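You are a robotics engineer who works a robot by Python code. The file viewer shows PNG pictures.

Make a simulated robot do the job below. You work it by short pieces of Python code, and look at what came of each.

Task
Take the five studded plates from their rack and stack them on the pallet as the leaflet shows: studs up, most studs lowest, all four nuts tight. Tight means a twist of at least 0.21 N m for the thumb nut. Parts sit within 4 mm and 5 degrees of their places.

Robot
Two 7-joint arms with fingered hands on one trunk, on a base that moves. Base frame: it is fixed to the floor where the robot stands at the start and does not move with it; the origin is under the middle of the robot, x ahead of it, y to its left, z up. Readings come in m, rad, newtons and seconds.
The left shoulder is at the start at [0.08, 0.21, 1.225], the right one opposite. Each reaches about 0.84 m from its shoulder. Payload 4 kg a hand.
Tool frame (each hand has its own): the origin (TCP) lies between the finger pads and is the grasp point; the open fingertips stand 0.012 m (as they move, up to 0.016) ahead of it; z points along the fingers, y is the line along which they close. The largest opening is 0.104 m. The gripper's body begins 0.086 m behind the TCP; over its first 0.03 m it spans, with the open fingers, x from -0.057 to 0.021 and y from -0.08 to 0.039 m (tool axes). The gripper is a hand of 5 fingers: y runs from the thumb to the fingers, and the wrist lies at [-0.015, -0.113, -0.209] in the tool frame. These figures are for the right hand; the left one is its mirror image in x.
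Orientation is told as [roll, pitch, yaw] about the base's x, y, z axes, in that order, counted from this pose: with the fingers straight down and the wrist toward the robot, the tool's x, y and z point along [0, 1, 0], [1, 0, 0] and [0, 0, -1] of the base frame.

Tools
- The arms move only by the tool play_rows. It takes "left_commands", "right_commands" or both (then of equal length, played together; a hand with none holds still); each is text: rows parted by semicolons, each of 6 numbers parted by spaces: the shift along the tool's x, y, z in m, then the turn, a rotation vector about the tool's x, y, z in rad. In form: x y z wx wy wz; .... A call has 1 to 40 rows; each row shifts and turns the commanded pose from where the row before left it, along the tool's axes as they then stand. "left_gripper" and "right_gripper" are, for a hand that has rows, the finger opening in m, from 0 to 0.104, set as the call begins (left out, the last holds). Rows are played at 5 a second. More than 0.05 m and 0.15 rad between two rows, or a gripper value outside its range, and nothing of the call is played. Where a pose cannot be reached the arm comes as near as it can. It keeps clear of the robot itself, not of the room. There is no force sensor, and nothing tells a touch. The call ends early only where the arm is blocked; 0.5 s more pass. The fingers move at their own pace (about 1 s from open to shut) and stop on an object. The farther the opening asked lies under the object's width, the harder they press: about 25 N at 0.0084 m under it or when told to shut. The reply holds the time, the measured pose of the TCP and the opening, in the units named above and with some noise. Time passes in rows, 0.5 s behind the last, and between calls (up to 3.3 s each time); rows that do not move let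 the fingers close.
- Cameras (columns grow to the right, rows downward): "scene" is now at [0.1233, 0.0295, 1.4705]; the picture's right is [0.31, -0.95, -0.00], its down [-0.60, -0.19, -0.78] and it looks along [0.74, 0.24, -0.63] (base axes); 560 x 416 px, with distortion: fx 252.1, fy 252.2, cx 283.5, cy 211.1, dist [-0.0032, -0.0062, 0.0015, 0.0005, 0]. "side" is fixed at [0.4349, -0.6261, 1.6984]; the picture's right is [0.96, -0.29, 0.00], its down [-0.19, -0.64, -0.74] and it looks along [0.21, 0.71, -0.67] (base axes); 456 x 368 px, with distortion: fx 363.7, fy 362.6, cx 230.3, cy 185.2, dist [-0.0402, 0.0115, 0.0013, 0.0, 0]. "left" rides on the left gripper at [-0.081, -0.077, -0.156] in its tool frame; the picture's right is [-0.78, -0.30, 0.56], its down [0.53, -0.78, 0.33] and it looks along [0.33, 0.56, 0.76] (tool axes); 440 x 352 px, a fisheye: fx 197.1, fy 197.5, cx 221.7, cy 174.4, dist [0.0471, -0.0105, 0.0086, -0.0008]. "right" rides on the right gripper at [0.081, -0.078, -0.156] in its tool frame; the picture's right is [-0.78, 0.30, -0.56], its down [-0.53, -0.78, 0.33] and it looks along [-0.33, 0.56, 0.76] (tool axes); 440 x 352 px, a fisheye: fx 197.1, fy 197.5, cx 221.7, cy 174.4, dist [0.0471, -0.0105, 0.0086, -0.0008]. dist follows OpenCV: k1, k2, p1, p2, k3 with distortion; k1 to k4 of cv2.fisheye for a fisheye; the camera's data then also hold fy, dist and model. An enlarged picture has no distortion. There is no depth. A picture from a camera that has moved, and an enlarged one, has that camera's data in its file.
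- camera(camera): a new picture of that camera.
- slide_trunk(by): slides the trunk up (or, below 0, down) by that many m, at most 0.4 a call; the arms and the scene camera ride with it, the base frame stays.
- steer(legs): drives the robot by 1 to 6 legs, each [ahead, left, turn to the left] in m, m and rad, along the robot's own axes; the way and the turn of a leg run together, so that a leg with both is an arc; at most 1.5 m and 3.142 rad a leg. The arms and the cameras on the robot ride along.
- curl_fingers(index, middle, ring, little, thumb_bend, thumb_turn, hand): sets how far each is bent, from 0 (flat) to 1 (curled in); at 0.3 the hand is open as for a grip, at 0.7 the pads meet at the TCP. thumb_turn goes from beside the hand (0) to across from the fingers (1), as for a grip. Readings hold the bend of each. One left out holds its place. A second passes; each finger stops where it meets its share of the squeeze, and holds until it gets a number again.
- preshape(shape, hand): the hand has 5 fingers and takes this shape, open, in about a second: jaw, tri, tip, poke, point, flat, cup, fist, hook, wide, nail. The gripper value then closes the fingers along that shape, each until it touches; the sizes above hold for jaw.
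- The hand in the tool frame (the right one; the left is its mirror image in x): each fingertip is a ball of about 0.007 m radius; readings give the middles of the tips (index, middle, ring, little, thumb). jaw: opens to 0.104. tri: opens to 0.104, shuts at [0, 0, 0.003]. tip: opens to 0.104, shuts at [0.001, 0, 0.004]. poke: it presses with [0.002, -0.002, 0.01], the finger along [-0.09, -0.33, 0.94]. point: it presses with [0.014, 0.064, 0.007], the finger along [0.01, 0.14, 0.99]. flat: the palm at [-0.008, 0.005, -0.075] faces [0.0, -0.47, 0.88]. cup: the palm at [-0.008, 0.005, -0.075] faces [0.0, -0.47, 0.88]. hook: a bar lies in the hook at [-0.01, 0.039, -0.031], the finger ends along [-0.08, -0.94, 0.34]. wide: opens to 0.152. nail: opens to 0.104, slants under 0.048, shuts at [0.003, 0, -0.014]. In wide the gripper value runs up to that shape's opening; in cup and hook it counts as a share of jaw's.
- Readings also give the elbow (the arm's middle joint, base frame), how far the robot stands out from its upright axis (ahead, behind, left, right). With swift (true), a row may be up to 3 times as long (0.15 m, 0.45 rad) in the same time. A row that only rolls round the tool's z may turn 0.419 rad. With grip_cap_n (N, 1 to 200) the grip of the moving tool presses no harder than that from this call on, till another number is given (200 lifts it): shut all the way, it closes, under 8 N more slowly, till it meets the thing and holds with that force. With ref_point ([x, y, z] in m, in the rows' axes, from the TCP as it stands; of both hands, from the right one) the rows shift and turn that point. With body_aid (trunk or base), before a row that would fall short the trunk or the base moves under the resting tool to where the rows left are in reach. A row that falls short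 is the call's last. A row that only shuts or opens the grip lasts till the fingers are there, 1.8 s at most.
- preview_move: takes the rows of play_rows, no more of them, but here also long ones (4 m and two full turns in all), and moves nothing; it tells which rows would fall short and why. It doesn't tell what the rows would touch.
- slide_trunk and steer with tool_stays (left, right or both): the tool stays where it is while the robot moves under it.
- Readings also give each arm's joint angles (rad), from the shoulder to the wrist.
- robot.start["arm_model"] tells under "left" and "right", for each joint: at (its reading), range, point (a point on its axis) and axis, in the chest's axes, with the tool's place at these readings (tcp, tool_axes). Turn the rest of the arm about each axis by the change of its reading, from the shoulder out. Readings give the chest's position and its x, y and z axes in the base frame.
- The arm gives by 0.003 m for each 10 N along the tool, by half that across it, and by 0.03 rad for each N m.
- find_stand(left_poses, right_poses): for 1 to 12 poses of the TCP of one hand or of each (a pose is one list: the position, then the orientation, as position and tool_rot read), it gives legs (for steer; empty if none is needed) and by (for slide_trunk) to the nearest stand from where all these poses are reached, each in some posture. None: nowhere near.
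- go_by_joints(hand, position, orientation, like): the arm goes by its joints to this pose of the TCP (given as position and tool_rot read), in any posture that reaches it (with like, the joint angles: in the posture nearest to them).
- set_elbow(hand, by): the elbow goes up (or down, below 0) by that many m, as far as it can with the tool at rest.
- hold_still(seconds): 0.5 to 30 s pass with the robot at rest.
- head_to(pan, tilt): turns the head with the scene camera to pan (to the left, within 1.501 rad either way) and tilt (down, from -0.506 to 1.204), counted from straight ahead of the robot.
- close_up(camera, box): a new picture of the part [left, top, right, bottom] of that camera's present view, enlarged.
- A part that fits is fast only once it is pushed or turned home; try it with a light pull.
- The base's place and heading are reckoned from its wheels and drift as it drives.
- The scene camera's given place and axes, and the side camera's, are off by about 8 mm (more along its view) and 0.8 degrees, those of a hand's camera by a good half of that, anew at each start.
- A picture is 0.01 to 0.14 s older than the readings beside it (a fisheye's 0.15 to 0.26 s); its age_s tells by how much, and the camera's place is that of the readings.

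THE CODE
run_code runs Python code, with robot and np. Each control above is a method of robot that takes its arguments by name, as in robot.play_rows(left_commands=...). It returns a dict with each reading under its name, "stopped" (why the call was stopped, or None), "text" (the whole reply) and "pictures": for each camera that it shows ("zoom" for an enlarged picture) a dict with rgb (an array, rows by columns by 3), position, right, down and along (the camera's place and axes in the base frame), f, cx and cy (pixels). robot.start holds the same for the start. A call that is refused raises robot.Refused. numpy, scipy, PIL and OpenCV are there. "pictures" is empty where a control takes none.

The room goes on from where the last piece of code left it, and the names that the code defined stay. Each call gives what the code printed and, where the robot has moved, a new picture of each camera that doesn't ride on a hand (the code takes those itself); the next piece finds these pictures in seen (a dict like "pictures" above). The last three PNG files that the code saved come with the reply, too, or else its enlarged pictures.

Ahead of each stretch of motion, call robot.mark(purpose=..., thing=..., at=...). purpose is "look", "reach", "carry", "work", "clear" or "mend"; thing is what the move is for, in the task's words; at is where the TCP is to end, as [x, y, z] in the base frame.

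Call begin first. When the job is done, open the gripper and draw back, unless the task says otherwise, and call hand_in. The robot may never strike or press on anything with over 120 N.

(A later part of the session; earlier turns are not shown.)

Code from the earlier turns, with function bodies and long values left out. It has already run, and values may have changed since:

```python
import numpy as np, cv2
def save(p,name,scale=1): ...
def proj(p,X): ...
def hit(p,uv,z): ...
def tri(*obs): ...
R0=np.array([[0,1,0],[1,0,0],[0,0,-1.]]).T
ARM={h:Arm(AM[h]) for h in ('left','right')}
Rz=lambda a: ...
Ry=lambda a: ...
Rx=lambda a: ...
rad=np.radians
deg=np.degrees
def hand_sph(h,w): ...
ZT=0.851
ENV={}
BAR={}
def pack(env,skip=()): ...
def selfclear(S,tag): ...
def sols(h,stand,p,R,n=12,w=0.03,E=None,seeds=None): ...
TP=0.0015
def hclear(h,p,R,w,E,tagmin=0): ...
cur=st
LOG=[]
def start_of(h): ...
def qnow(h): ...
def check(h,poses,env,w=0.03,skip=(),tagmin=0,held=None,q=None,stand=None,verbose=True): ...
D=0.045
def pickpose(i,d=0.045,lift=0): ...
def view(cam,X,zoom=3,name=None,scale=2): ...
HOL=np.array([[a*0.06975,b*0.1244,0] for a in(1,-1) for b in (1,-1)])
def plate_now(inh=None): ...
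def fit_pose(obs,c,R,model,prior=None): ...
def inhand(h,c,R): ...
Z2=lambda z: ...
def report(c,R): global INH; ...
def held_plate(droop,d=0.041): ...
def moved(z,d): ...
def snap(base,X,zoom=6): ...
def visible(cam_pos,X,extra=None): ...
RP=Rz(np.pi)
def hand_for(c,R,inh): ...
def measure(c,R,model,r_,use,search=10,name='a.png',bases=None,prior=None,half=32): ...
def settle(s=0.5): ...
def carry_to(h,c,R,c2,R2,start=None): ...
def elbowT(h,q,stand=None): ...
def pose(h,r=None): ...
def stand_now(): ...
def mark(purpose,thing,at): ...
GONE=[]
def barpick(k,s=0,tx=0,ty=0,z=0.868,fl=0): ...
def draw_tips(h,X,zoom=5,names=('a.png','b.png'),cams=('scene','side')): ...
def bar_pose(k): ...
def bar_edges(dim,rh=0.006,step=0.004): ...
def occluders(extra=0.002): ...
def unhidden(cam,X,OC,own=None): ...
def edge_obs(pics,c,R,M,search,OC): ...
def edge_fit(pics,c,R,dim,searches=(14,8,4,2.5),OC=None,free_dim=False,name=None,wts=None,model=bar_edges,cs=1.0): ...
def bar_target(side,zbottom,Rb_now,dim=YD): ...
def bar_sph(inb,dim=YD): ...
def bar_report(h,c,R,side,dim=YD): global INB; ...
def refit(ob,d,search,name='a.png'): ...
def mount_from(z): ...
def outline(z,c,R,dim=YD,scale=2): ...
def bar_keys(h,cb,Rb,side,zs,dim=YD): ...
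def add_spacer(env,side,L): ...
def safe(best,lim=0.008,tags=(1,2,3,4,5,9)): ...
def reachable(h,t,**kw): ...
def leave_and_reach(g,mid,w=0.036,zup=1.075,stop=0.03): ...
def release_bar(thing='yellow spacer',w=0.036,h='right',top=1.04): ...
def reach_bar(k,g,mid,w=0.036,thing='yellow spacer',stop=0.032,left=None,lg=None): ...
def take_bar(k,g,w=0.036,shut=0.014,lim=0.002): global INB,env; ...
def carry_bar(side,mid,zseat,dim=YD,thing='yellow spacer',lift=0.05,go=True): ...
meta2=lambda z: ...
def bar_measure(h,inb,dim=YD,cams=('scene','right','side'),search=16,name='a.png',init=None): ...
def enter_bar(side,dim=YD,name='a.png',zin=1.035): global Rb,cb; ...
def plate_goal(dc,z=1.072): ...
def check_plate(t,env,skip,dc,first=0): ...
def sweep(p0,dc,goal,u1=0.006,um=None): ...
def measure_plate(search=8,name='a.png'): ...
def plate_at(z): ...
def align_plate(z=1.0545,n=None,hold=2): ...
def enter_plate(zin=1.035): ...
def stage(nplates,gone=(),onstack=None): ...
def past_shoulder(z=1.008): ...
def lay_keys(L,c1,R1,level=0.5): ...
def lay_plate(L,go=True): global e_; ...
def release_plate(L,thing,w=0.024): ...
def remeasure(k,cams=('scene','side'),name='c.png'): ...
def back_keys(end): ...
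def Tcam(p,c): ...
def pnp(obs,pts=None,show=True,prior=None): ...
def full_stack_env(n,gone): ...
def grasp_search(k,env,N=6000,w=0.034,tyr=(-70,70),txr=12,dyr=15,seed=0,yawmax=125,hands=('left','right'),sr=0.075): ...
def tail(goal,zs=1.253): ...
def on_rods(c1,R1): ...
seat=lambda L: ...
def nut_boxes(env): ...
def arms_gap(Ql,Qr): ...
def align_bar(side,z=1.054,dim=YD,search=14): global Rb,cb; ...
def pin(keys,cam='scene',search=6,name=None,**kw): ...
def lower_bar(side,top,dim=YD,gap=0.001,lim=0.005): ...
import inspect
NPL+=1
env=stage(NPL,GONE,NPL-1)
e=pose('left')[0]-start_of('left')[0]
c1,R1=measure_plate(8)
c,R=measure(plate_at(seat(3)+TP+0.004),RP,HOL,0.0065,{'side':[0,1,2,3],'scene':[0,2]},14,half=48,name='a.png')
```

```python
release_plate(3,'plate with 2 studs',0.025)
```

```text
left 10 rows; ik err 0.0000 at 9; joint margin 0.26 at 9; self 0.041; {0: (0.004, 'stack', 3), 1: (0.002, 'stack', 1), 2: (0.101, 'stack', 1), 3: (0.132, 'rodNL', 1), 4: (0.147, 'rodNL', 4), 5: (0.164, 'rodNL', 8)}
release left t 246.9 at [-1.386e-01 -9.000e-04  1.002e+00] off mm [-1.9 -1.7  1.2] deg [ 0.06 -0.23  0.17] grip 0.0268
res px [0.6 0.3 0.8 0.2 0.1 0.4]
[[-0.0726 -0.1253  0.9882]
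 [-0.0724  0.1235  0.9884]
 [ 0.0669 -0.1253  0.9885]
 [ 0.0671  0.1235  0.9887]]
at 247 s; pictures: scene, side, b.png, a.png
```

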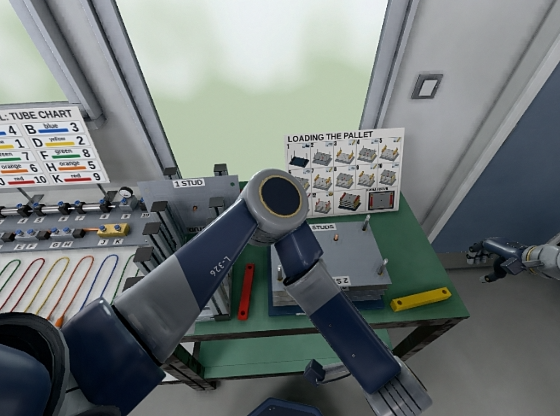

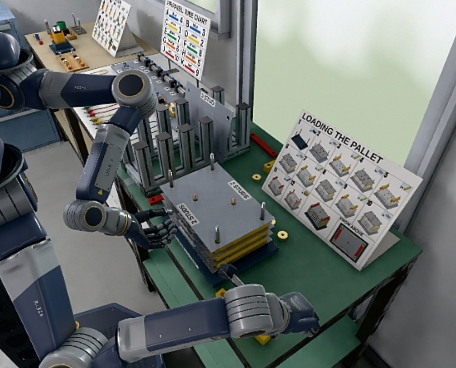

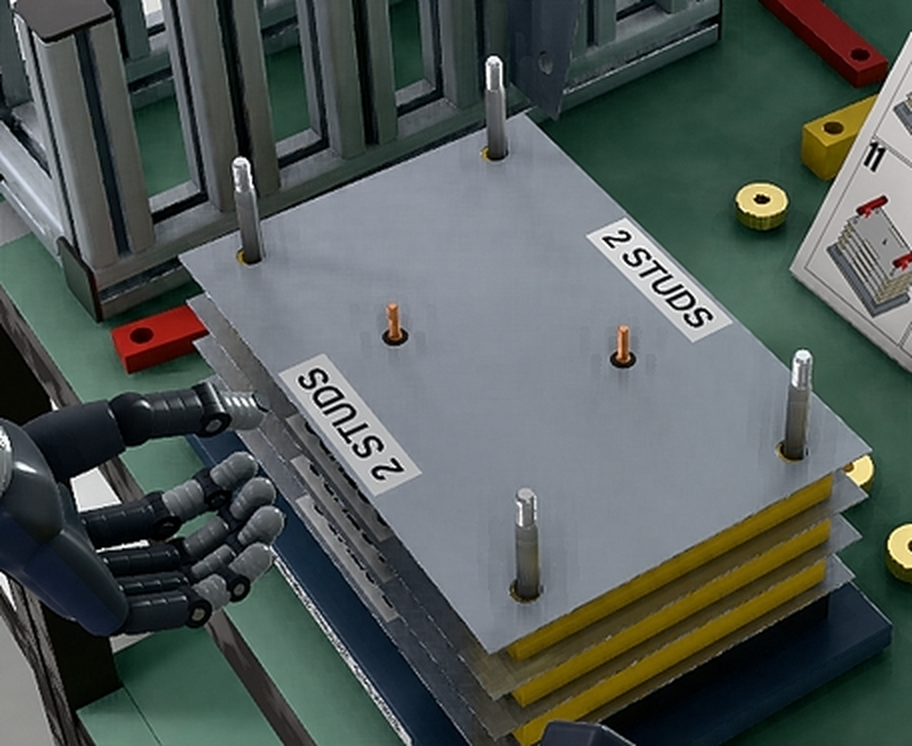

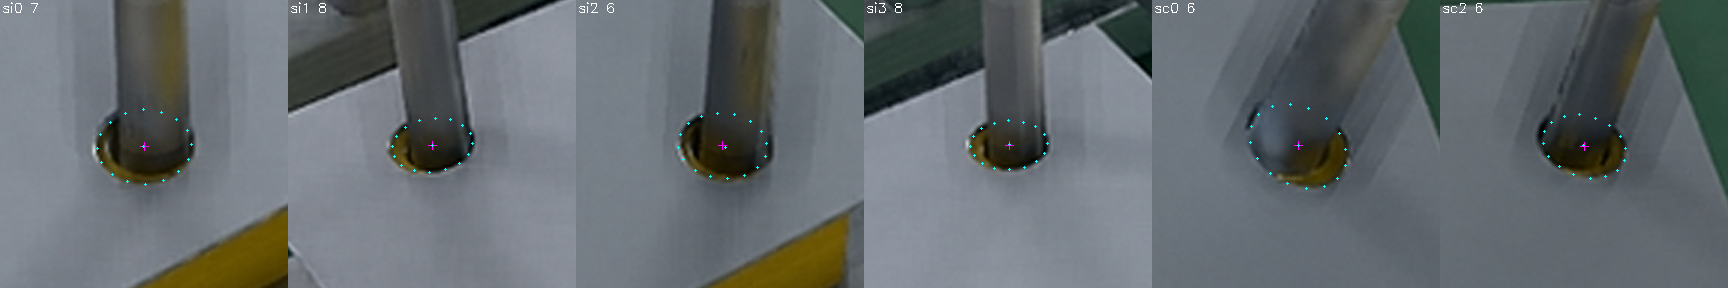

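```python
TOP=0.9886
env=stage(NPL,GONE); nut_boxes(env)
print(LOG[0][1]['text'][:1800] if 'text' in LOG[0][1] else '')
print({k:v for k,v in robot.start.items() if k not in('pictures','arm_model','text')})
print(cur['text'][:2500])
print([ (h,ARM[h].rng.round(2).tolist(),ARM[h].p[1].round(3)) for h in ('left','right')])
view('side',np.array([-0.25,0.1,0.15]),2.5,'a.png'); view('scene',np.array([-0.15,0.1,0.15]),2.0,'b.png')
```

```text
time_s: 1.9
left_position: [0.4646, 0.4844, 1.2335]
left_tool_rot: [-0.001, 0.003, 0.064]
left_grip_width: 0.1037
left_shape: jaw
left_bend: [0.3, 0.3, 0.3, 0.3, 0.3, 0.97]
left_fingertips: [[-0.0058, 0.0579, 0.0022], [0.0105, 0.0595, 0.0039], [0.0274, 0.0592, 0.0007], [0.0427, 0.0565, -0.0195], [-0.0005, -0.059, 0.0015]]
left_joint angles: [1.279, 1.504, -0.524, 1.766, 1.41, -2.014, 0.307]
left_elbow: [0.2196, 0.585, 1.1882]
right_position: [0.6327, -0.2995, 1.1454]
right_tool_rot: [0.001, 0.003, 0.062]
right_grip_width: 0.1036
right_shape: jaw
right_bend: [0.3, 0.3, 0.3, 0.3, 0.3, 0.97]
right_fingertips: [[0.0056, 0.0583, 0.003], [-0.0105, 0.0586, 0.0034], [-0.0282, 0.0595, -0.0001], [-0.0422, 0.0568, -0.0189], [0.0002, -0.0591, 0.0019]]
right_joint angles: [1.248, 1.48, -0.976, 1.532, 1.306, -1.524, 0.18]
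right_elbow: [0.2841, -0.4106, 1.1871]
trunk travel left (down, up): [-0.6, 0.24]
robot x, y, heading: [0.0926, 0.0758, 0.064]
stands out: [0.589, 0.27, 0.565, 0.559]
chest position: [0.0979, 0.0789, 1.2252]
chest axes: [[0.998, 0.0627, -0.0023], [-0.0627, 0.998, -0.0003], [0.0023, 0.0004, 1.0]]
head pan, tilt: [0.316, 0.675]
{'stopped': None, 'time_s': 0.0, 'left_position': [0.394, 0.3823, 1.2335], 'left_tool_rot': [0.0, 0.001, 0.0], 'left_grip_width': 0.1037, 'left_shape': 'jaw', 'left_bend': [0.3, 0.3, 0.3, 0.3, 0.3, 0.97], 'left_fingertips': [[-0.0058, 0.0579, 0.0022], [0.0105, 0.0595, 0.0039], [0.0274, 0.0592, 0.0007], [0.0427, 0.0565, -0.0195], [-0.0005, -0.059, 0.0015]], 'left_joint angles': [1.279, 1.503, -0.525, 1.768, 1.408, -2.012, 0.309], 'left_elbow': [0.1535, 0.4982, 1.1894], 'right_position': [0.5134, -0.4117, 1.1456], 'right_tool_rot': [-0.001, 0.001, -0.001], 'right_grip_width': 0.1037, 'right_shape': 'jaw', 'right_bend': [0.3, 0.3, 0.3, 0.3, 0.3, 0.97], 'right_fingertips': [[0.0056, 0.0583, 0.003], [-0.0105, 0.0586, 0.0034], [-0.0282, 0.0595, -0.0001], [-0.0422, 0.0568, -0.0189], [0.0002, -0.0591, 0.0019]], 'right_joint angles': [1.248, 1.48, -0.976, 1.531, 1.306, -1.524, 0.18], 'right_elbow': [0.1577, -0.498, 1.1861], 'trunk travel left (down, up)': [-0.6, 0.24], 'robot x, y, heading': [-0.0, 0.0012, -0.004], 'stands out': [0.589, 0.27, 0.565, 0.56], 'chest position': [0.0023, -0.0003, 1.2242], 'chest axes': [[1.0, 0.0, -0.0021], [0.0, 1.0, 0.0], [0.0021, 0.0, 1.0]], 'head pan, tilt': [0.316, 0.675]}
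time_s: 246.9
left_position: [0.4651, 0.037, 1.002]
left_tool_rot: [-0.28, 1.427, -3.132]
left_grip_width: 0.0268
left_shape: jaw
left_bend: [0.61, 0.6, 0.6, 0.6, 0.59, 1.0]
left_fingertips: [[-0.0058, 0.0191, 0.0034], [0.0108, 0.0199, 0.0043], [0.028, 0.0205, 0.0], [0.0424, 0.0232, -0.012], [-0.0003, -0.02, 0.0029]]
left_joint angles: [-0.515, 1.489, -2.101, 1.616, 0.974, -1.689, -0.646]
left_elbow: [0.4361, 0.1798, 1.2885]
right_position: [0.6431, -0.3166, 0.9758]
right_tool_rot: [-0.002, -0.008, 0.296]
right_grip_width: 0.0346
right_shape: jaw
right_bend: [0.56, 0.56, 0.57, 0.56, 0.57, 1.0]
right_fingertips: [[0.0061, 0.0259, 0.004], [-0.0113, 0.0255, 0.0042], [-0.0272, 0.0252, -0.0003], [-0.0432, 0.0286, -0.0118], [-0.0001, -0.0263, 0.003]]
right_joint angles: [1.227, 0.787, -0.941, 1.391, 0.937, -1.274, -0.487]
right_elbow: [0.2544, -0.3201, 1.0852]
left joints allow a turn about the tool's z of: [1.396, -3.142]
trunk travel left (down, up): [-0.681, 0.159]
robot x, y, heading: [0.0925, 0.0757, 0.064]
stands out: [0.586, 0.27, 0.296, 0.516]
chest position: [0.0979, 0.0745, 1.3051]
chest axes: [[0.998, 0.0625, -0.0023], [-0.0625, 0.998, 0.0018], [0.0024, -0.0016, 1.0]]
head pan, tilt: [0.159, 0.819]
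[('left', [[-1.87, 1.87], [-1.15, 2.16], [-2.57, 2.57], [0.03, 2.57], [-2.86, 2.86], [-2.01, 2.01], [-3.0, 3.0]], array([0.078, 0.21 , 0.   ])), ('right', [[-1.87, 1.87], [-1.15, 2.16], [-2.57, 2.57], [0.03, 2.57], [-2.86, 2.86], [-2.01, 2.01], [-3.0, 3.0]], array([ 0.078, -0.21 ,  0.   ]))]
at 247 s; pictures: a.png, b.png
```

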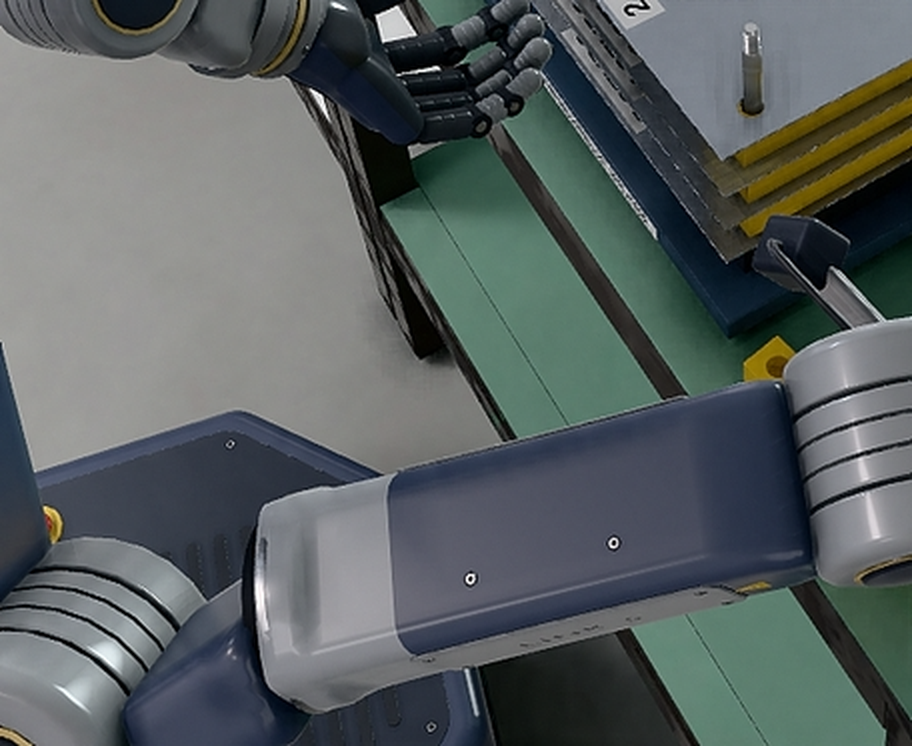

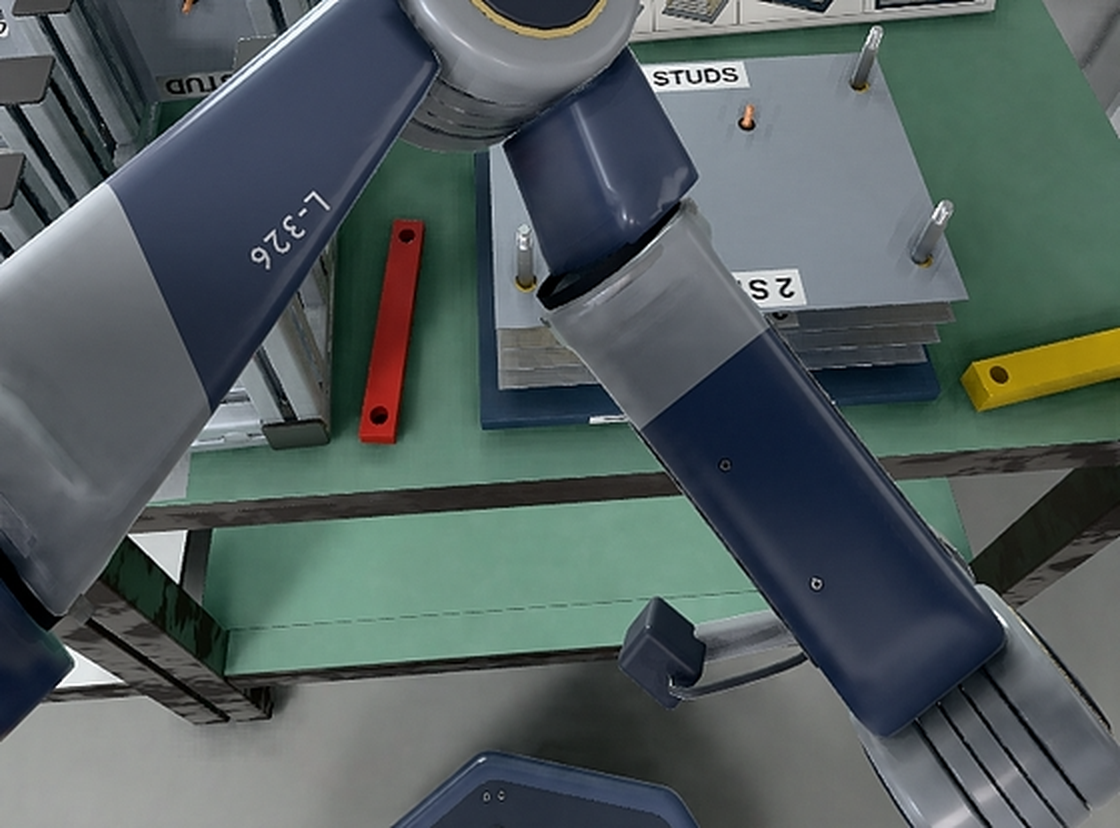

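```python
za=view('side',np.array([-0.25,0.1,0.15]),2.5); zb=view('scene',np.array([-0.15,0.1,0.15]),2.0)
h2=lambda uv:(np.array(uv)+0.5)/2-0.5
print('shelf corner',tri((za,h2((381,207))),(zb,h2((225,675)))))
print('foot',hit(za,h2((422,358)),0),hit(zb,h2((195,722)),0),hit(zb,h2((228,722)),0),hit(zb,h2((270,716)),0))
print('base corner',tri((za,h2((237,411))),(zb,h2((487,753)))))
print('base screw',tri((za,h2((230,443))),(zb,h2((487,797)))),tri((za,h2((230,443))),(zb,h2((501,795)))))
st=stand_now()
for z in (0.2,0.25,0.3):
    for uv in ((487,753),(682,792),(393,826)):
        X=hit(zb,h2(uv),z); d=Rz(-st[2])@(X-[st[0],st[1],0]); print(z,'scene',uv,d.round(3),round(np.hypot(*d[:2]),3))
    for uv in ((237,411),(478,672),(40,472)):
        X=hit(za,h2(uv),z); d=Rz(-st[2])@(X-[st[0],st[1],0]); print(z,'side',uv,d.round(3),round(np.hypot(*d[:2]),3))
```

```text
shelf corner (array([-0.13900677,  0.46401306,  0.28037779]), [0.0005170410198593664, 0.0005170410198593135])
foot [-0.13688978  0.47361268  0.        ] [-0.13750065  0.56780445  0.        ] [-0.14023201  0.52551811  0.        ] [-0.13729815  0.47247973  0.        ]
base corner (array([-0.2962503 ,  0.16707019,  0.5428695 ]), [0.04055780091011903, 0.04055780091011902])
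base screw (array([-0.31466038,  0.17131926,  0.50031552]), [0.03416194607809273, 0.034161946078092746]) (array([-0.3152985 ,  0.15919142,  0.51860532]), [0.03377250861125614, 0.03377250861125622])
0.2 scene (487, 753) [0.245 0.104 0.2  ] 0.266
0.2 scene (682, 792) [ 0.247 -0.109  0.2  ] 0.27
0.2 scene (393, 826) [0.167 0.189 0.2  ] 0.253
0.2 side (237, 411) [0.09  0.276 0.2  ] 0.29
0.2 side (478, 672) [ 0.245 -0.033  0.2  ] 0.247
0.2 side (40, 472) [-0.082  0.277  0.2  ] 0.289
0.25 scene (487, 753) [0.24  0.101 0.25 ] 0.26
0.25 scene (682, 792) [ 0.242 -0.104  0.25 ] 0.263
0.25 scene (393, 826) [0.165 0.183 0.25 ] 0.246
0.25 side (237, 411) [0.097 0.243 0.25 ] 0.261
0.25 side (478, 672) [ 0.247 -0.056  0.25 ] 0.253
0.25 side (40, 472) [-0.07   0.244  0.25 ] 0.254
0.3 scene (487, 753) [0.235 0.098 0.3  ] 0.254
0.3 scene (682, 792) [ 0.237 -0.1    0.3  ] 0.257
0.3 scene (393, 826) [0.163 0.176 0.3  ] 0.24
0.3 side (237, 411) [0.103 0.21  0.3  ] 0.234
0.3 side (478, 672) [ 0.248 -0.079  0.3  ] 0.26
0.3 side (40, 472) [-0.057  0.211  0.3  ] 0.218
at 247 s; pictures: 1207_zoom.png, 1209_zoom.png
```

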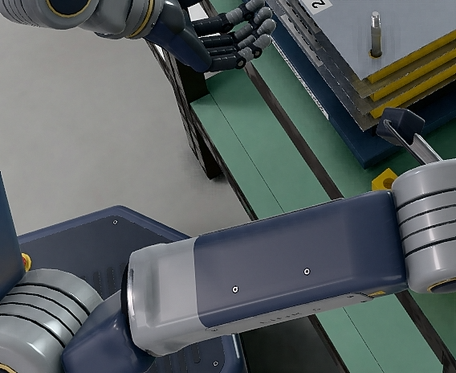

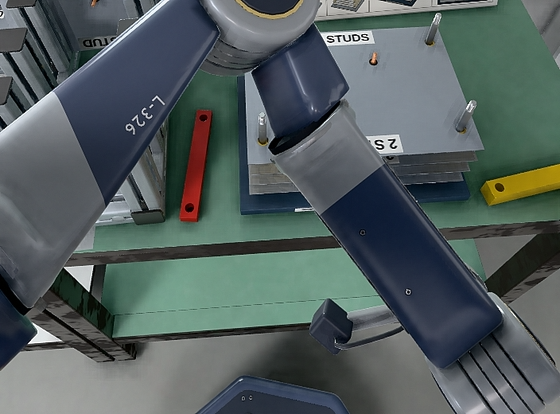

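```python
def bar_grip(h,k,yaw0,dy,tx,ty,s,w=0.036,gap=0.0015):
    c,an=BAR[k]; R=Rz(yaw0+rad(dy))@R0@Ry(rad(ty))@Rx(rad(tx)); S,tag=hand_sph(h,w); low=((S[:,:3]@R.T)[:,2]-S[:,3]).min()
    p=c+s*np.array([np.cos(an),np.sin(an),0]); p[2]=ZT+gap-low
    return p,R
def tips_at(h,p,R,half=0.017):
    m=-1 if h=='left' else 1
    return p+np.array([[0.006*m,half,0.004],[-0.011*m,half,0.004],[-0.027*m,half-0.001,0],[-0.042*m,half-0.001,-0.012],[0,-half,0.003]])@R.T
E=pack(env,('table','Y0'))
for h,y0 in (('left',-np.pi/2),('right',np.pi/2)):
  yaw0=y0+BAR['Y0'][1]
  for s in (-0.02,-0.035,-0.05):
    for ty in ((0,10,20,30,40) if h=='left' else (-20,-30,-40,-50)):
        o=[]
        for dy in (-12,-6,0,6,12):
            for tx in (-14,-10,-5,0,5):
                p,R=bar_grip(h,'Y0',yaw0,dy,tx,ty,s,gap=0.004)
                d,n,tg,wr=hclear(h,p,R,0.036,E); o.append((round(min(d,0.012),3),-abs(dy)-abs(tx),n,int(tg),dy,tx,wr.round(3).tolist()))
        print(h,s,ty,max(o))
```

```text
left -0.02 0 (0.012, 0, 'leafback', 1, 0, 0, [0.382, 0.257, 1.075])
left -0.02 10 (np.float64(0.008), -17, 'leafback', 1, 12, 5, [0.324, 0.233, 1.086])
left -0.02 20 (np.float64(0.007), -17, 'leafback', 1, 12, 5, [0.287, 0.226, 1.08])
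left -0.02 30 (np.float64(-0.005), -5, 'post4-1', 4, 0, 5, [0.27, 0.241, 1.067])
left -0.02 40 (np.float64(-0.027), -5, 'plate1', 4, 0, 5, [0.238, 0.242, 1.047])
left -0.035 0 (np.float64(0.011), -6, 'post5-1', 4, -6, 0, [0.379, 0.255, 1.075])
left -0.035 10 (np.float64(0.009), -17, 'post5-1', 4, 12, 5, [0.309, 0.233, 1.086])
left -0.035 20 (np.float64(0.005), -11, 'post5-1', 4, 6, 5, [0.281, 0.234, 1.08])
left -0.035 30 (np.float64(-0.015), -5, 'plate1', 4, 0, 5, [0.255, 0.241, 1.067])
left -0.035 40 (np.float64(-0.031), -11, 'plate1', 4, -6, 5, [0.234, 0.255, 1.047])
left -0.05 0 (np.float64(0.01), -5, 'post5-1', 4, 0, 5, [0.351, 0.239, 1.086])
left -0.05 10 (np.float64(0.008), -17, 'post5-1', 4, 12, 5, [0.294, 0.233, 1.086])
left -0.05 20 (np.float64(-0.007), -11, 'plate1', 4, 6, 5, [0.266, 0.234, 1.08])
left -0.05 30 (np.float64(-0.019), -11, 'post4-1', 4, -6, 5, [0.251, 0.251, 1.067])
left -0.05 40 (np.float64(-0.029), -17, 'plate1', 4, 12, 5, [0.19, 0.214, 1.047])
right -0.02 -20 (np.float64(-0.018), -17, 'leaflet', 2, -12, 5, [0.283, 0.065, 1.08])
right -0.02 -30 (np.float64(0.0), -17, 'leaflet', 2, -12, 5, [0.249, 0.074, 1.067])
right -0.02 -40 (np.float64(0.009), -17, 'leaflet', 2, -12, 5, [0.217, 0.081, 1.047])
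right -0.02 -50 (0.012, -17, 'R2', 0, -12, 5, [0.189, 0.088, 1.022])
right -0.035 -20 (np.float64(-0.007), -17, 'leaflet', 2, -12, 5, [0.268, 0.066, 1.08])
right -0.035 -30 (np.float64(0.006), -17, 'leaflet', 2, -12, 5, [0.234, 0.074, 1.067])
right -0.035 -40 (0.012, -17, 'leaflet', 2, -12, 5, [0.202, 0.082, 1.047])
right -0.035 -50 (0.012, -11, 'leaflet', 2, -6, 5, [0.181, 0.07, 1.022])
right -0.05 -20 (np.float64(0.0), -17, 'leaflet', 2, -12, 5, [0.253, 0.066, 1.08])
right -0.05 -30 (0.012, -17, 'leaflet', 2, -12, 5, [0.219, 0.074, 1.067])
right -0.05 -40 (0.012, -5, 'leaflet', 2, 0, 5, [0.203, 0.053, 1.047])
right -0.05 -50 (0.012, 0, 'leaflet', 2, 0, 0, [0.181, 0.035, 1.015])
at 247 s; pictures: none, as the robot has not moved
```

```python
yaw0=-np.pi/2+BAR['Y0'][1]; E=pack(env,('table','Y0')); G=[]
for s in (-0.015,-0.025,-0.035):
  for ty in (5,10,15,20,25):
    for dy in (-4,0,4,8,12):
      for tx in (0,4,8,12):
        p,R=bar_grip('left','Y0',yaw0,dy,tx,ty,s,gap=0.004)
        ax=np.array([np.cos(BAR['Y0'][1]),np.sin(BAR['Y0'][1]),0]); my=deg(np.arcsin(R[:,1]@ax)); mz=deg(np.arcsin(R[2,1]))
        d,n,tg,wr=hclear('left',p,R,0.036,E)
        if d>0.009 and abs(my)<9: G.append((round(wr[0],3),round(d,3),n,int(tg),s,ty,dy,tx,round(my,1),round(mz,1),wr.round(3).tolist()))
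G.sort()
for x in G[:14]: print(x)
for s in (-0.015,-0.025):
    print([x for x in G if x[4]==s and x[7]<=8][:3])
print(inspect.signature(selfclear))
```

```text
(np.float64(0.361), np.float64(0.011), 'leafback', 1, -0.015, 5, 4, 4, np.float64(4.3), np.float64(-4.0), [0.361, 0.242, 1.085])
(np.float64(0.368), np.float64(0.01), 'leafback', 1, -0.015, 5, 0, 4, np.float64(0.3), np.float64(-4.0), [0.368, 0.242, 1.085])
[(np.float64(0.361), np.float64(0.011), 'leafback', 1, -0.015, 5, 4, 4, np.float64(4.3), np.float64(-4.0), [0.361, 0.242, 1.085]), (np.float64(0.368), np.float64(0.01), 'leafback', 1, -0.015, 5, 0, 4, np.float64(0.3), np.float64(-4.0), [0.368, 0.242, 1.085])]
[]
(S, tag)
at 247 s; pictures: none, as the robot has not moved
```

```python
z1=view('side',np.array([0.36,-0.3,0.9]),4); z2=view('side',np.array([0.36,0.15,0.95]),4); z3=view('scene',np.array([0.36,0.17,0.92]),5)
ims=[]
for z_ in (z1,z2,z3):
    im=z_['rgb'].copy()
    for k in ('leaflet','leafback','post5-1','post4-1','Y0','R2'):
        c,R,hh=env[k]; V=np.array([[a,b,d] for a in(-1,1) for b in(-1,1) for d in(-1,1)])*hh@R.T+c; uv=proj(z_,V)
        for i in range(8):
            for j in (1,2,4):
                if i&j==0: cv2.line(im,tuple(np.round(uv[i]).astype(int)),tuple(np.round(uv[i|j]).astype(int)),(255,0,255),1)
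    ims.append(cv2.resize(np.vstack([z_['rgb'],im]),None,fx=1.3,fy=1.3,interpolation=cv2.INTER_CUBIC))
H=max(i.shape[0] for i in ims); save(np.hstack([np.pad(i,((0,H-i.shape[0]),(0,0),(0,0))) for i in ims]),'a.png')
```

```text
at 247 s; pictures: a.png
```

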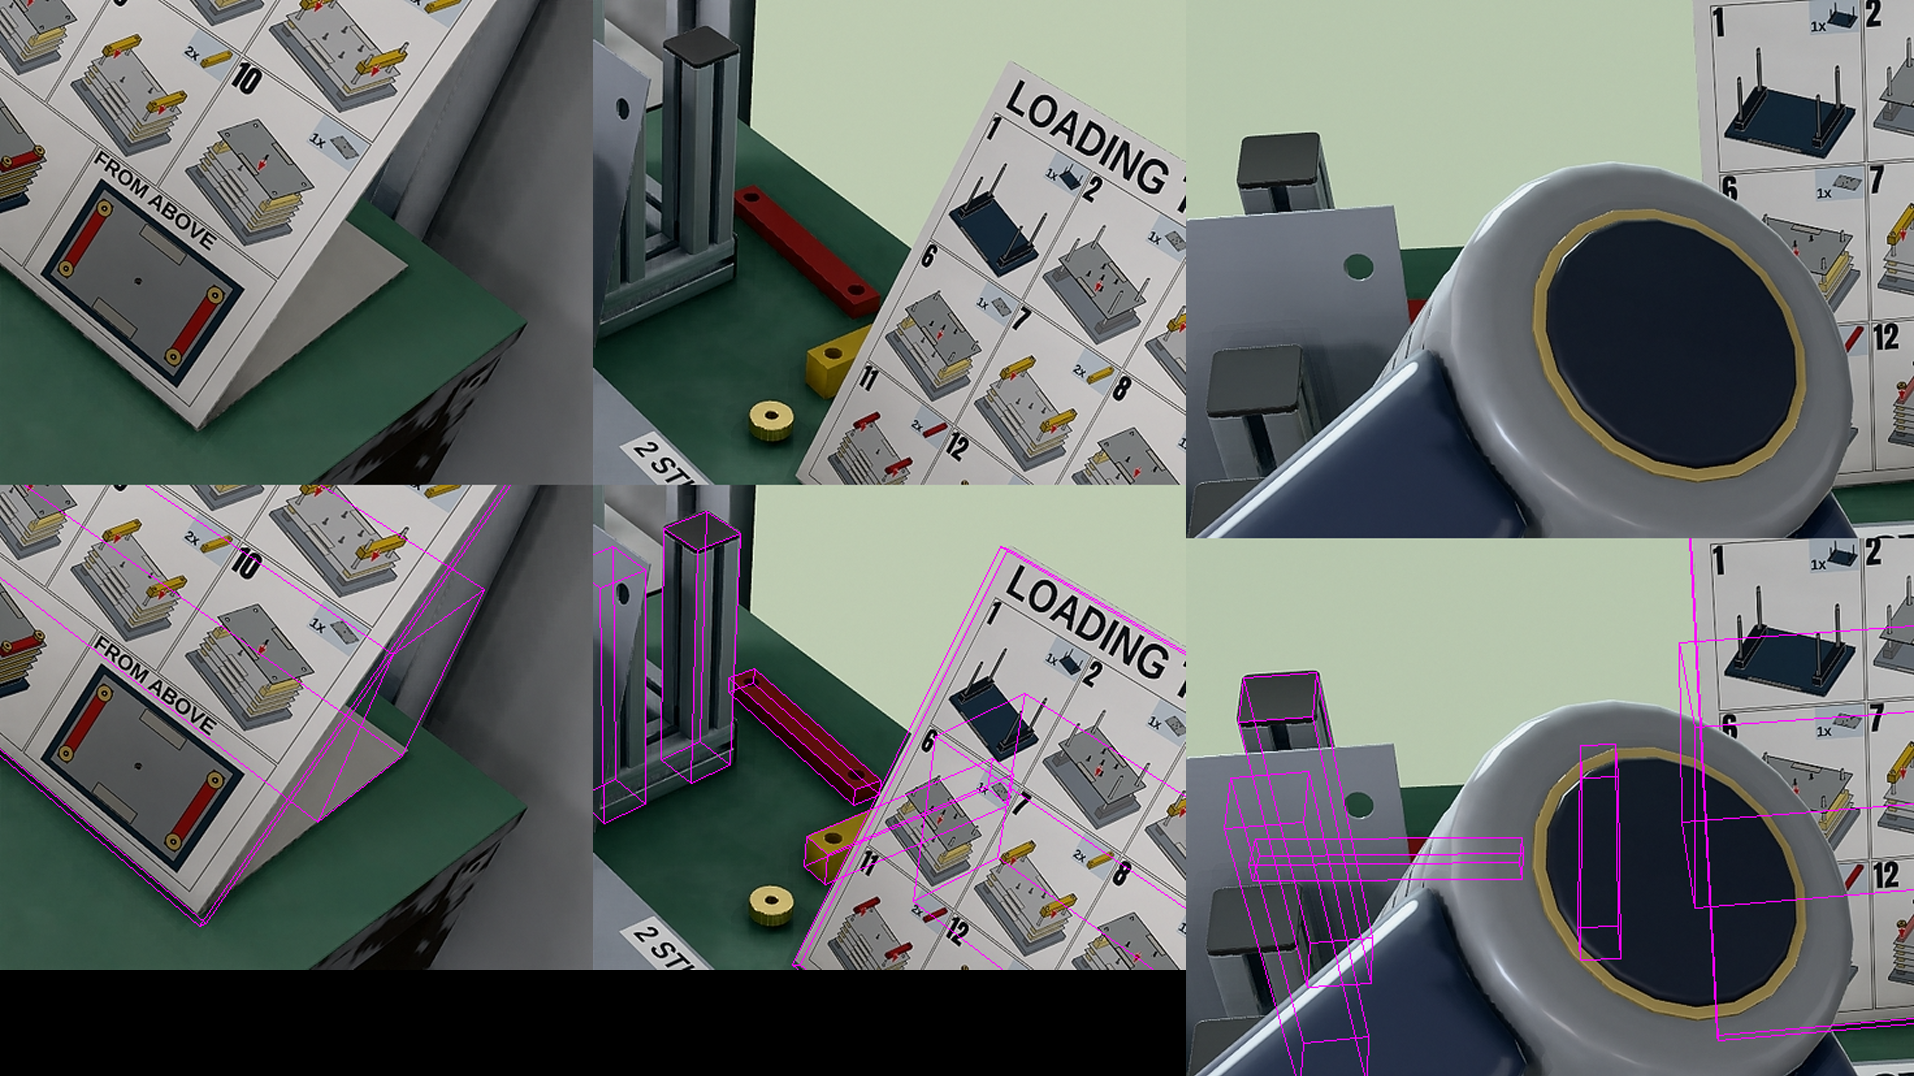

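```python
c,R,hh=ENV['leaflet']; ev=R[:,1]; eu=np.cross(ev,[0,0,1.]); eu*=np.sign(eu[0]); eu/=np.linalg.norm(eu)
ENV['leafback']=(np.r_[(c+eu*0.02)[:2],0.852],np.c_[eu,np.cross([0,0,1.],eu),[0,0,1.]],np.array([0.098,0.212,0.002]))
env=stage(NPL,GONE); nut_boxes(env); add_spacer(env,-1,3)
yaw0=-np.pi/2+BAR['Y0'][1]; E=pack(env,('table','Y0')); G=[]
for s in (-0.015,-0.025,-0.035):
  for ty in (5,10,15,20,25,30):
    for dy in (-8,-4,0,4,8):
      for tx in (0,4,8,12):
        p,R=bar_grip('left','Y0',yaw0,dy,tx,ty,s,gap=0.004)
        ax=np.array([np.cos(BAR['Y0'][1]),np.sin(BAR['Y0'][1]),0]); my=deg(np.arcsin(R[:,1]@ax)); mz=deg(np.arcsin(R[2,1]))
        d,n,tg,wr=hclear('left',p,R,0.036,E)
        if d>0.009 and abs(my)<9: G.append((float(round(wr[0],3)),float(round(d,3)),n,int(tg),s,ty,dy,tx,float(round(my,1)),float(round(mz,1)),wr.round(3).tolist()))
G.sort()
for x in G[:14]: print(x)
for s in (-0.015,-0.025):
    print([x for x in G if x[4]==s and x[7]<=8][:3])
```

```text
(0.282, 0.013, 'plate1', 4, -0.035, 20, 4, 12, 8.0, -11.3, [0.282, 0.209, 1.092])
(0.283, 0.01, 'plate1', 4, -0.035, 20, 4, 8, 6.7, -7.5, [0.283, 0.225, 1.085])
(0.283, 0.014, 'plate1', 4, -0.015, 25, 4, 12, 9.0, -10.9, [0.283, 0.207, 1.086])
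(0.285, 0.012, 'plate1', 4, -0.015, 25, 4, 8, 7.3, -7.2, [0.285, 0.223, 1.079])
(0.287, 0.014, 'plate1', 3, -0.035, 20, 0, 12, 4.1, -11.3, [0.287, 0.213, 1.092])
(0.288, 0.017, 'plate1', 4, -0.015, 25, 0, 12, 5.0, -10.9, [0.288, 0.213, 1.086])
(0.292, 0.022, 'R2', 0, -0.025, 20, 4, 12, 8.0, -11.3, [0.292, 0.208, 1.092])
(0.293, 0.01, 'plate1', 3, -0.015, 25, -4, 12, 1.1, -10.9, [0.293, 0.219, 1.086])
(0.293, 0.014, 'plate1', 3, -0.025, 20, 4, 8, 6.7, -7.5, [0.293, 0.224, 1.085])
(0.297, 0.017, 'plate1', 3, -0.025, 20, 0, 12, 4.1, -11.3, [0.297, 0.213, 1.092])
(0.302, 0.01, 'plate1', 3, -0.025, 20, -4, 12, 0.2, -11.3, [0.302, 0.217, 1.092])
(0.302, 0.013, 'plate1', 3, -0.035, 15, 4, 8, 6.0, -7.7, [0.302, 0.225, 1.09])
(0.302, 0.018, 'R2', 0, -0.015, 20, 4, 12, 8.0, -11.3, [0.302, 0.208, 1.092])
(0.302, 0.02, 'leaflet', 1, -0.035, 15, 4, 12, 7.0, -11.6, [0.302, 0.21, 1.096])
[(0.285, 0.012, 'plate1', 4, -0.015, 25, 4, 8, 7.3, -7.2, [0.285, 0.223, 1.079]), (0.303, 0.015, 'post5-1', 4, -0.015, 20, 4, 8, 6.7, -7.5, [0.303, 0.224, 1.085]), (0.309, 0.012, 'post5-1', 4, -0.015, 20, 0, 8, 2.7, -7.5, [0.309, 0.228, 1.085])]
[(0.293, 0.014, 'plate1', 3, -0.025, 20, 4, 8, 6.7, -7.5, [0.293, 0.224, 1.085]), (0.312, 0.017, 'post5-1', 4, -0.025, 15, 4, 8, 6.0, -7.7, [0.312, 0.225, 1.09]), (0.318, 0.014, 'plate1', 3, -0.025, 15, 0, 8, 2.1, -7.7, [0.318, 0.228, 1.09])]
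at 247 s; pictures: none, as the robot has not moved
```

```python
gY0=bar_grip('left','Y0',yaw0,2,8,20,-0.02,gap=0.004); print(gY0[0],hclear('left',*gY0,0.036,E))
envR=stage(5,GONE+['Y0','Y7']); nut_boxes(envR); ER=pack(envR,('table','R2')); G=[]
yawR=BAR['R2'][1]+np.pi/2
for s in (0,0.01,0.02,0.03):
  for ty in (0,5,10,15,20,25,30):
    for dy in (-8,-4,0,4,8):
      for tx in (-8,-4,0,4):
        p,R=bar_grip('left','R2',yawR,dy,tx,ty,s,w=0.034,gap=0.001)
        ax=np.array([np.cos(BAR['R2'][1]),np.sin(BAR['R2'][1]),0]); my=deg(np.arcsin(R[:,1]@ax)); mz=deg(np.arcsin(R[2,1]))
        d,n,tg,wr=hclear('left',p,R,0.034,ER); tp=tips_at('left',p,R)
        if d>0.006 and abs(my)<9: G.append((ty,s,float(round(d,3)),n,int(tg),dy,tx,float(round(my,1)),float(round(mz,1)),wr.round(3).tolist(),((tp[:,2]-ZT)*1000).round(1).tolist()))
G.sort(key=lambda x:(x[0],x[1],-x[2]))
seen_=set()
for x in G:
    if x[:2] not in seen_: seen_.add(x[:2]); print(x)
```

```text
[0.36415435 0.1437361  0.8709217 ] (np.float64(0.012880766073575228), 'plate1', np.int64(3), array([0.30119658, 0.22639334, 1.08537997]))
(10, 0.02, 0.008, 'post5-1', 2, 8, 0, -8.0, 0.0, [0.278, 0.225, 1.072], [7.9, 10.8, 17.5, 32.0, 9.9])
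(10, 0.03, 0.018, 'post5-1', 2, 8, 4, -8.7, -3.9, [0.292, 0.215, 1.081], [8.4, 11.3, 18.1, 32.5, 12.7])
(15, 0.01, 0.009, 'post5-1', 2, 8, 0, -8.0, 0.0, [0.28, 0.217, 1.07], [7.9, 12.3, 20.3, 35.8, 10.4])
(15, 0.02, 0.018, 'post5-1', 2, 4, 4, -5.0, -3.9, [0.291, 0.213, 1.079], [8.4, 12.8, 20.8, 36.3, 13.2])
(15, 0.03, 0.02, 'post5-1', 1, 0, 0, 0.0, 0.0, [0.273, 0.213, 1.07], [7.9, 12.3, 20.3, 35.8, 10.4])
(20, 0, 0.011, 'post5-1', 2, 4, 4, -5.4, -3.8, [0.292, 0.215, 1.075], [8.4, 14.2, 23.5, 39.8, 13.6])
(20, 0.01, 0.018, 'rackbase', 0, 4, 4, -5.4, -3.8, [0.292, 0.205, 1.075], [8.4, 14.2, 23.5, 39.8, 13.6])
(20, 0.02, 0.022, 'post5-1', 2, -4, 4, 2.6, -3.8, [0.284, 0.209, 1.075], [8.4, 14.2, 23.5, 39.8, 13.6])
(20, 0.03, 0.025, 'leaflet', 3, -8, 4, 6.6, -3.8, [0.28, 0.206, 1.075], [8.4, 14.2, 23.5, 39.8, 13.6])
(25, 0, 0.014, 'rackbase', 0, 4, 4, -5.7, -3.6, [0.292, 0.197, 1.069], [8.3, 15.5, 26.0, 43.2, 13.9])
(25, 0.01, 0.017, 'rackbase', 0, 0, 0, 0.0, 0.0, [0.272, 0.198, 1.061], [7.9, 15.1, 25.5, 42.7, 11.3])
(25, 0.02, 0.021, 'rackbase', 0, -8, 0, 8.0, 0.0, [0.263, 0.205, 1.061], [7.9, 15.1, 25.5, 42.7, 11.3])
(25, 0.03, 0.025, 'leaflet', 3, -4, -8, 7.3, 7.2, [0.24, 0.197, 1.045], [10.6, 17.8, 28.0, 45.1, 9.7])
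(30, 0, 0.013, 'rackbase', 0, 0, 4, -2.0, -3.5, [0.286, 0.186, 1.062], [8.3, 16.8, 28.4, 46.2, 14.3])
(30, 0.01, 0.016, 'rackbase', 0, -4, 0, 4.0, 0.0, [0.265, 0.189, 1.054], [7.9, 16.4, 27.9, 45.8, 11.8])
(30, 0.02, 0.021, 'rackbase', 0, -4, -8, 8.0, 6.9, [0.238, 0.192, 1.038], [9.9, 18.4, 29.7, 47.5, 9.7])
(30, 0.03, 0.015, 'leaflet', 3, -4, -8, 8.0, 6.9, [0.238, 0.182, 1.038], [9.9, 18.4, 29.7, 47.5, 9.7])
at 247 s; pictures: none, as the robot has not moved
```

```python
gR2=bar_grip('left','R2',yawR,2,0,15,0.022,w=0.034,gap=0.001); print(gR2[0],hclear('left',*gR2,0.034,ER))
gP1=pickpose(1,D); goal1,_=plate_goal(0.0546,1.074)
layend=(np.array([-0.057,0,seat(4)+0.0115]),Ry(rad(26))@goal1[1]); relend=(layend[0]+[-0.08,0,0],layend[1])
EY=pack(env,('Y0',)); envP=stage(4,GONE+['Y0','Y7']); EP=pack(envP,('plate1','studs1'))
def rate(h,stand,g,E,n=5):
    o=sols(h,stand,*g,n=n,E=E); 
    return (round(o[0][3],3),round(o[0][4],2),round(o[0][2],2),round(o[0][1][3],2)) if o else None
import time; t0=time.time()
for hd in (-40,-50,-60):
  for v in (0.1,0.2,0.3):
    for z in (1.22,1.27,1.32):
        st=(-0.43,v,rad(hd),z); a=rate('left',st,gY0,EY)
        if a is None: continue
        print(hd,v,z,'Y0',a,'R2',rate('left',st,gR2,ER),'P1',rate('left',st,gP1,EP),'goal',rate('left',st,goal1,EP),'rel',rate('left',st,relend,EP))
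print(time.time()-t0)
```

```text
6), np.float64(0.32), np.float64(0.3), np.float64(0.36)) R2 (np.float64(0.015), np.float64(0.52), np.float64(0.25), np.float64(0.56)) P1 (np.float64(0.121), np.float64(0.54), np.float64(0.23), np.float64(1.63)) goal (np.float64(0.044), np.float64(0.06), np.float64(0.06), np.float64(1.38)) rel (np.float64(0.15), np.float64(0.18), np.float64(0.12), np.float64(1.38))
-40 0.3 1.27 Y0 (np.float64(-0.022), np.float64(0.08), np.float64(0.29), np.float64(0.11)) R2 (np.float64(0.012), np.float64(0.35), np.float64(0.24), np.float64(0.39)) P1 (np.float64(0.175), np.float64(0.42), np.float64(0.32), np.float64(1.65)) goal (np.float64(0.066), np.float64(0.18), np.float64(0.03), np.float64(1.31)) rel (np.float64(0.192), np.float64(0.28), np.float64(0.12), np.float64(1.34))
-50 0.1 1.22 Y0 (np.float64(0.006), np.float64(0.49), np.float64(0.3), np.float64(0.78)) R2 (np.float64(0.007), np.float64(0.43), np.float64(0.32), np.float64(0.93)) P1 (np.float64(0.016), np.float64(0.14), np.float64(0.31), np.float64(1.46)) goal (np.float64(0.084), np.float64(0.18), np.float64(-0.03), np.float64(2.24)) rel (np.float64(0.162), np.float64(0.15), np.float64(-0.01), np.float64(2.24))
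-50 0.1 1.27 Y0 (np.float64(-0.026), np.float64(0.55), np.float64(0.31), np.float64(0.66)) R2 (np.float64(0.02), np.float64(0.33), np.float64(0.33), np.float64(0.82)) P1 (np.float64(0.028), np.float64(0.2), np.float64(0.29), np.float64(1.48)) goal (np.float64(0.175), np.float64(0.04), np.float64(0.01), np.float64(2.14)) rel (np.float64(0.187), np.float64(0.15), np.float64(-0.01), np.float64(2.18))
-50 0.1 1.32 Y0 (np.float64(-0.017), np.float64(0.45), np.float64(0.3), np.float64(0.48)) R2 (np.float64(0.017), np.float64(0.49), np.float64(0.3), np.float64(0.66)) P1 (np.float64(0.178), np.float64(0.66), np.float64(0.32), np.float64(1.46)) goal (np.float64(0.024), np.float64(0.06), np.float64(-0.0), np.float64(2.01)) rel (np.float64(0.232), np.float64(0.04), np.float64(-0.01), np.float64(2.09))
-50 0.2 1.22 Y0 (np.float64(-0.004), np.float64(0.37), np.float64(0.33), np.float64(0.78)) R2 (np.float64(-0.003), np.float64(0.3), np.float64(0.26), np.float64(0.92)) P1 (np.float64(0.039), np.float64(0.23), np.float64(0.29), np.float64(1.64)) goal (np.float64(0.05), np.float64(0.05), np.float64(0.01), np.float64(1.92)) rel (np.float64(0.144), np.float64(0.27), np.float64(-0.05), np.float64(1.91))
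-50 0.2 1.27 Y0 (np.float64(-0.0), np.float64(0.63), np.float64(0.3), np.float64(0.66)) R2 (np.float64(0.013), np.float64(0.62), np.float64(0.29), np.float64(0.81)) P1 (np.float64(0.14), np.float64(0.55), np.float64(0.29), np.float64(1.65)) goal (np.float64(0.041), np.float64(0.04), np.float64(0.02), np.float64(1.83)) rel (np.float64(0.188), np.float64(0.32), np.float64(0.05), np.float64(1.86))
-50 0.2 1.32 Y0 (np.float64(-0.007), np.float64(0.44), np.float64(0.28), np.float64(0.48)) R2 (np.float64(0.014), np.float64(0.61), np.float64(0.23), np.float64(0.64)) P1 (np.float64(0.075), np.float64(0.37), np.float64(0.26), np.float64(1.64)) goal (np.float64(0.048), np.float64(0.13), np.float64(0.01), np.float64(1.72)) rel (np.float64(0.233), np.float64(0.25), np.float64(0.05), np.float64(1.78))
-50 0.3 1.22 Y0 (np.float64(-0.006), np.float64(0.38), np.float64(0.33), np.float64(0.63)) R2 (np.float64(0.014), np.float64(0.74), np.float64(0.27), np.float64(0.78)) P1 (np.float64(0.105), np.float64(0.5), np.float64(0.26), np.float64(1.71)) goal (np.float64(0.063), np.float64(0.13), np.float64(0.02), np.float64(1.53)) rel (np.float64(0.146), np.float64(0.16), np.float64(0.13), np.float64(1.52))
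-50 0.3 1.27 Y0 (np.float64(-0.017), np.float64(0.46), np.float64(0.32), np.float64(0.49)) R2 (np.float64(0.014), np.float64(0.61), np.float64(0.24), np.float64(0.65)) P1 (np.float64(0.182), np.float64(0.15), np.float64(0.29), np.float64(1.72)) goal (np.float64(0.175), np.float64(0.1), np.float64(0.16), np.float64(1.45)) rel (np.float64(0.17), np.float64(0.12), np.float64(0.13), np.float64(1.48))
-50 0.3 1.32 Y0 (np.float64(-0.005), np.float64(0.22), np.float64(0.29), np.float64(0.26)) R2 (np.float64(0.015), np.float64(0.42), np.float64(0.26), np.float64(0.45)) P1 (np.float64(0.181), np.float64(0.21), np.float64(0.3), np.float64(1.71)) goal (np.float64(0.166), np.float64(0.04), np.float64(0.16), np.float64(1.35)) rel (np.float64(0.177), np.float64(0.16), np.float64(0.13), np.float64(1.41))
-60 0.1 1.22 Y0 (np.float64(-0.004), np.float64(0.31), np.float64(0.32), np.float64(0.81)) R2 (np.float64(-0.039), np.float64(0.93), np.float64(0.27), np.float64(0.97)) P1 (np.float64(0.117), np.float64(0.42), np.float64(0.33), np.float64(1.41)) goal (np.float64(0.158), np.float64(0.06), np.float64(0.01), np.float64(2.33)) rel (np.float64(0.158), np.float64(0.17), np.float64(-0.01), np.float64(2.33))
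-60 0.1 1.27 Y0 (np.float64(-0.033), np.float64(0.41), np.float64(0.25), np.float64(0.7)) R2 (np.float64(0.019), np.float64(0.26), np.float64(0.31), np.float64(0.86)) P1 (np.float64(0.007), np.float64(0.1), np.float64(0.28), np.float64(1.42)) goal (np.float64(0.04), np.float64(0.05), np.float64(-0.01), np.float64(2.22)) rel (np.float64(0.199), np.float64(0.3), np.float64(-0.01), np.float64(2.26))
-60 0.1 1.32 Y0 (np.float64(0.002), np.float64(0.33), np.float64(0.32), np.float64(0.53)) R2 (np.float64(0.019), np.float64(0.27), np.float64(0.32), np.float64(0.7)) P1 (np.float64(0.149), np.float64(0.52), np.float64(0.32), np.float64(1.41)) goal (np.float64(0.158), np.float64(0.48), np.float64(-0.05), np.float64(2.08)) rel (np.float64(0.2), np.float64(0.18), np.float64(-0.01), np.float64(2.16))
-60 0.2 1.22 Y0 (np.float64(-0.037), np.float64(0.4), np.float64(0.3), np.float64(0.87)) R2 (np.float64(0.012), np.float64(0.62), np.float64(0.31), np.float64(1.0)) P1 (np.float64(0.043), np.float64(0.23), np.float64(0.31), np.float64(1.63)) goal (np.float64(0.141), np.float64(0.04), np.float64(0.08), np.float64(2.03)) rel (np.float64(0.137), np.float64(0.31), np.float64(-0.05), np.float64(2.03))
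-60 0.2 1.27 Y0 (np.float64(-0.033), np.float64(0.69), np.float64(0.25), np.float64(0.76)) R2 (np.float64(0.012), np.float64(0.86), np.float64(0.27), np.float64(0.89)) P1 (np.float64(0.176), np.float64(0.53), np.float64(0.31), np.float64(1.64)) goal (np.float64(0.051), np.float64(0.08), np.float64(0.01), np.float64(1.95)) rel (np.float64(0.185), np.float64(0.19), np.float64(0.05), np.float64(1.97))
-60 0.2 1.32 Y0 (np.float64(-0.037), np.float64(0.56), np.float64(0.26), np.float64(0.6)) R2 (np.float64(0.012), np.float64(0.71), np.float64(0.28), np.float64(0.74)) P1 (np.float64(0.178), np.float64(0.61), np.float64(0.32), np.float64(1.63)) goal (np.float64(0.024), np.float64(0.05), np.float64(0.03), np.float64(1.83)) rel (np.float64(0.218), np.float64(0.26), np.float64(-0.05), np.float64(1.89))
-60 0.3 1.22 Y0 (np.float64(-0.018), np.float64(0.64), np.float64(0.33), np.float64(0.78)) R2 (np.float64(-0.001), np.float64(0.5), np.float64(0.32), np.float64(0.91)) P1 (np.float64(0.138), np.float64(0.32), np.float64(0.28), np.float64(1.74)) goal (np.float64(0.142), np.float64(0.05), np.float64(0.15), np.float64(1.67)) rel (np.float64(0.14), np.float64(0.11), np.float64(0.13), np.float64(1.66))
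-60 0.3 1.27 Y0 (np.float64(-0.004), np.float64(0.57), np.float64(0.3), np.float64(0.67)) R2 (np.float64(0.009), np.float64(0.6), np.float64(0.32), np.float64(0.8)) P1 (np.float64(0.064), np.float64(0.33), np.float64(0.27), np.float64(1.75)) goal (np.float64(0.047), np.float64(0.09), np.float64(0.04), np.float64(1.6)) rel (np.float64(0.181), np.float64(0.17), np.float64(0.13), np.float64(1.62))
-60 0.3 1.32 Y0 (np.float64(-0.013), np.float64(0.43), np.float64(0.28), np.float64(0.49)) R2 (np.float64(0.014), np.float64(0.6), np.float64(0.28), np.float64(0.63)) P1 (np.float64(0.14), np.float64(0.59), np.float64(0.28), np.float64(1.74)) goal (np.float64(0.177), np.float64(0.09), np.float64(0.15), np.float64(1.5)) rel (np.float64(0.175), np.float64(0.1), np.float64(0.13), np.float64(1.55))
7.699176549911499
at 247 s; pictures: none, as the robot has not moved
```

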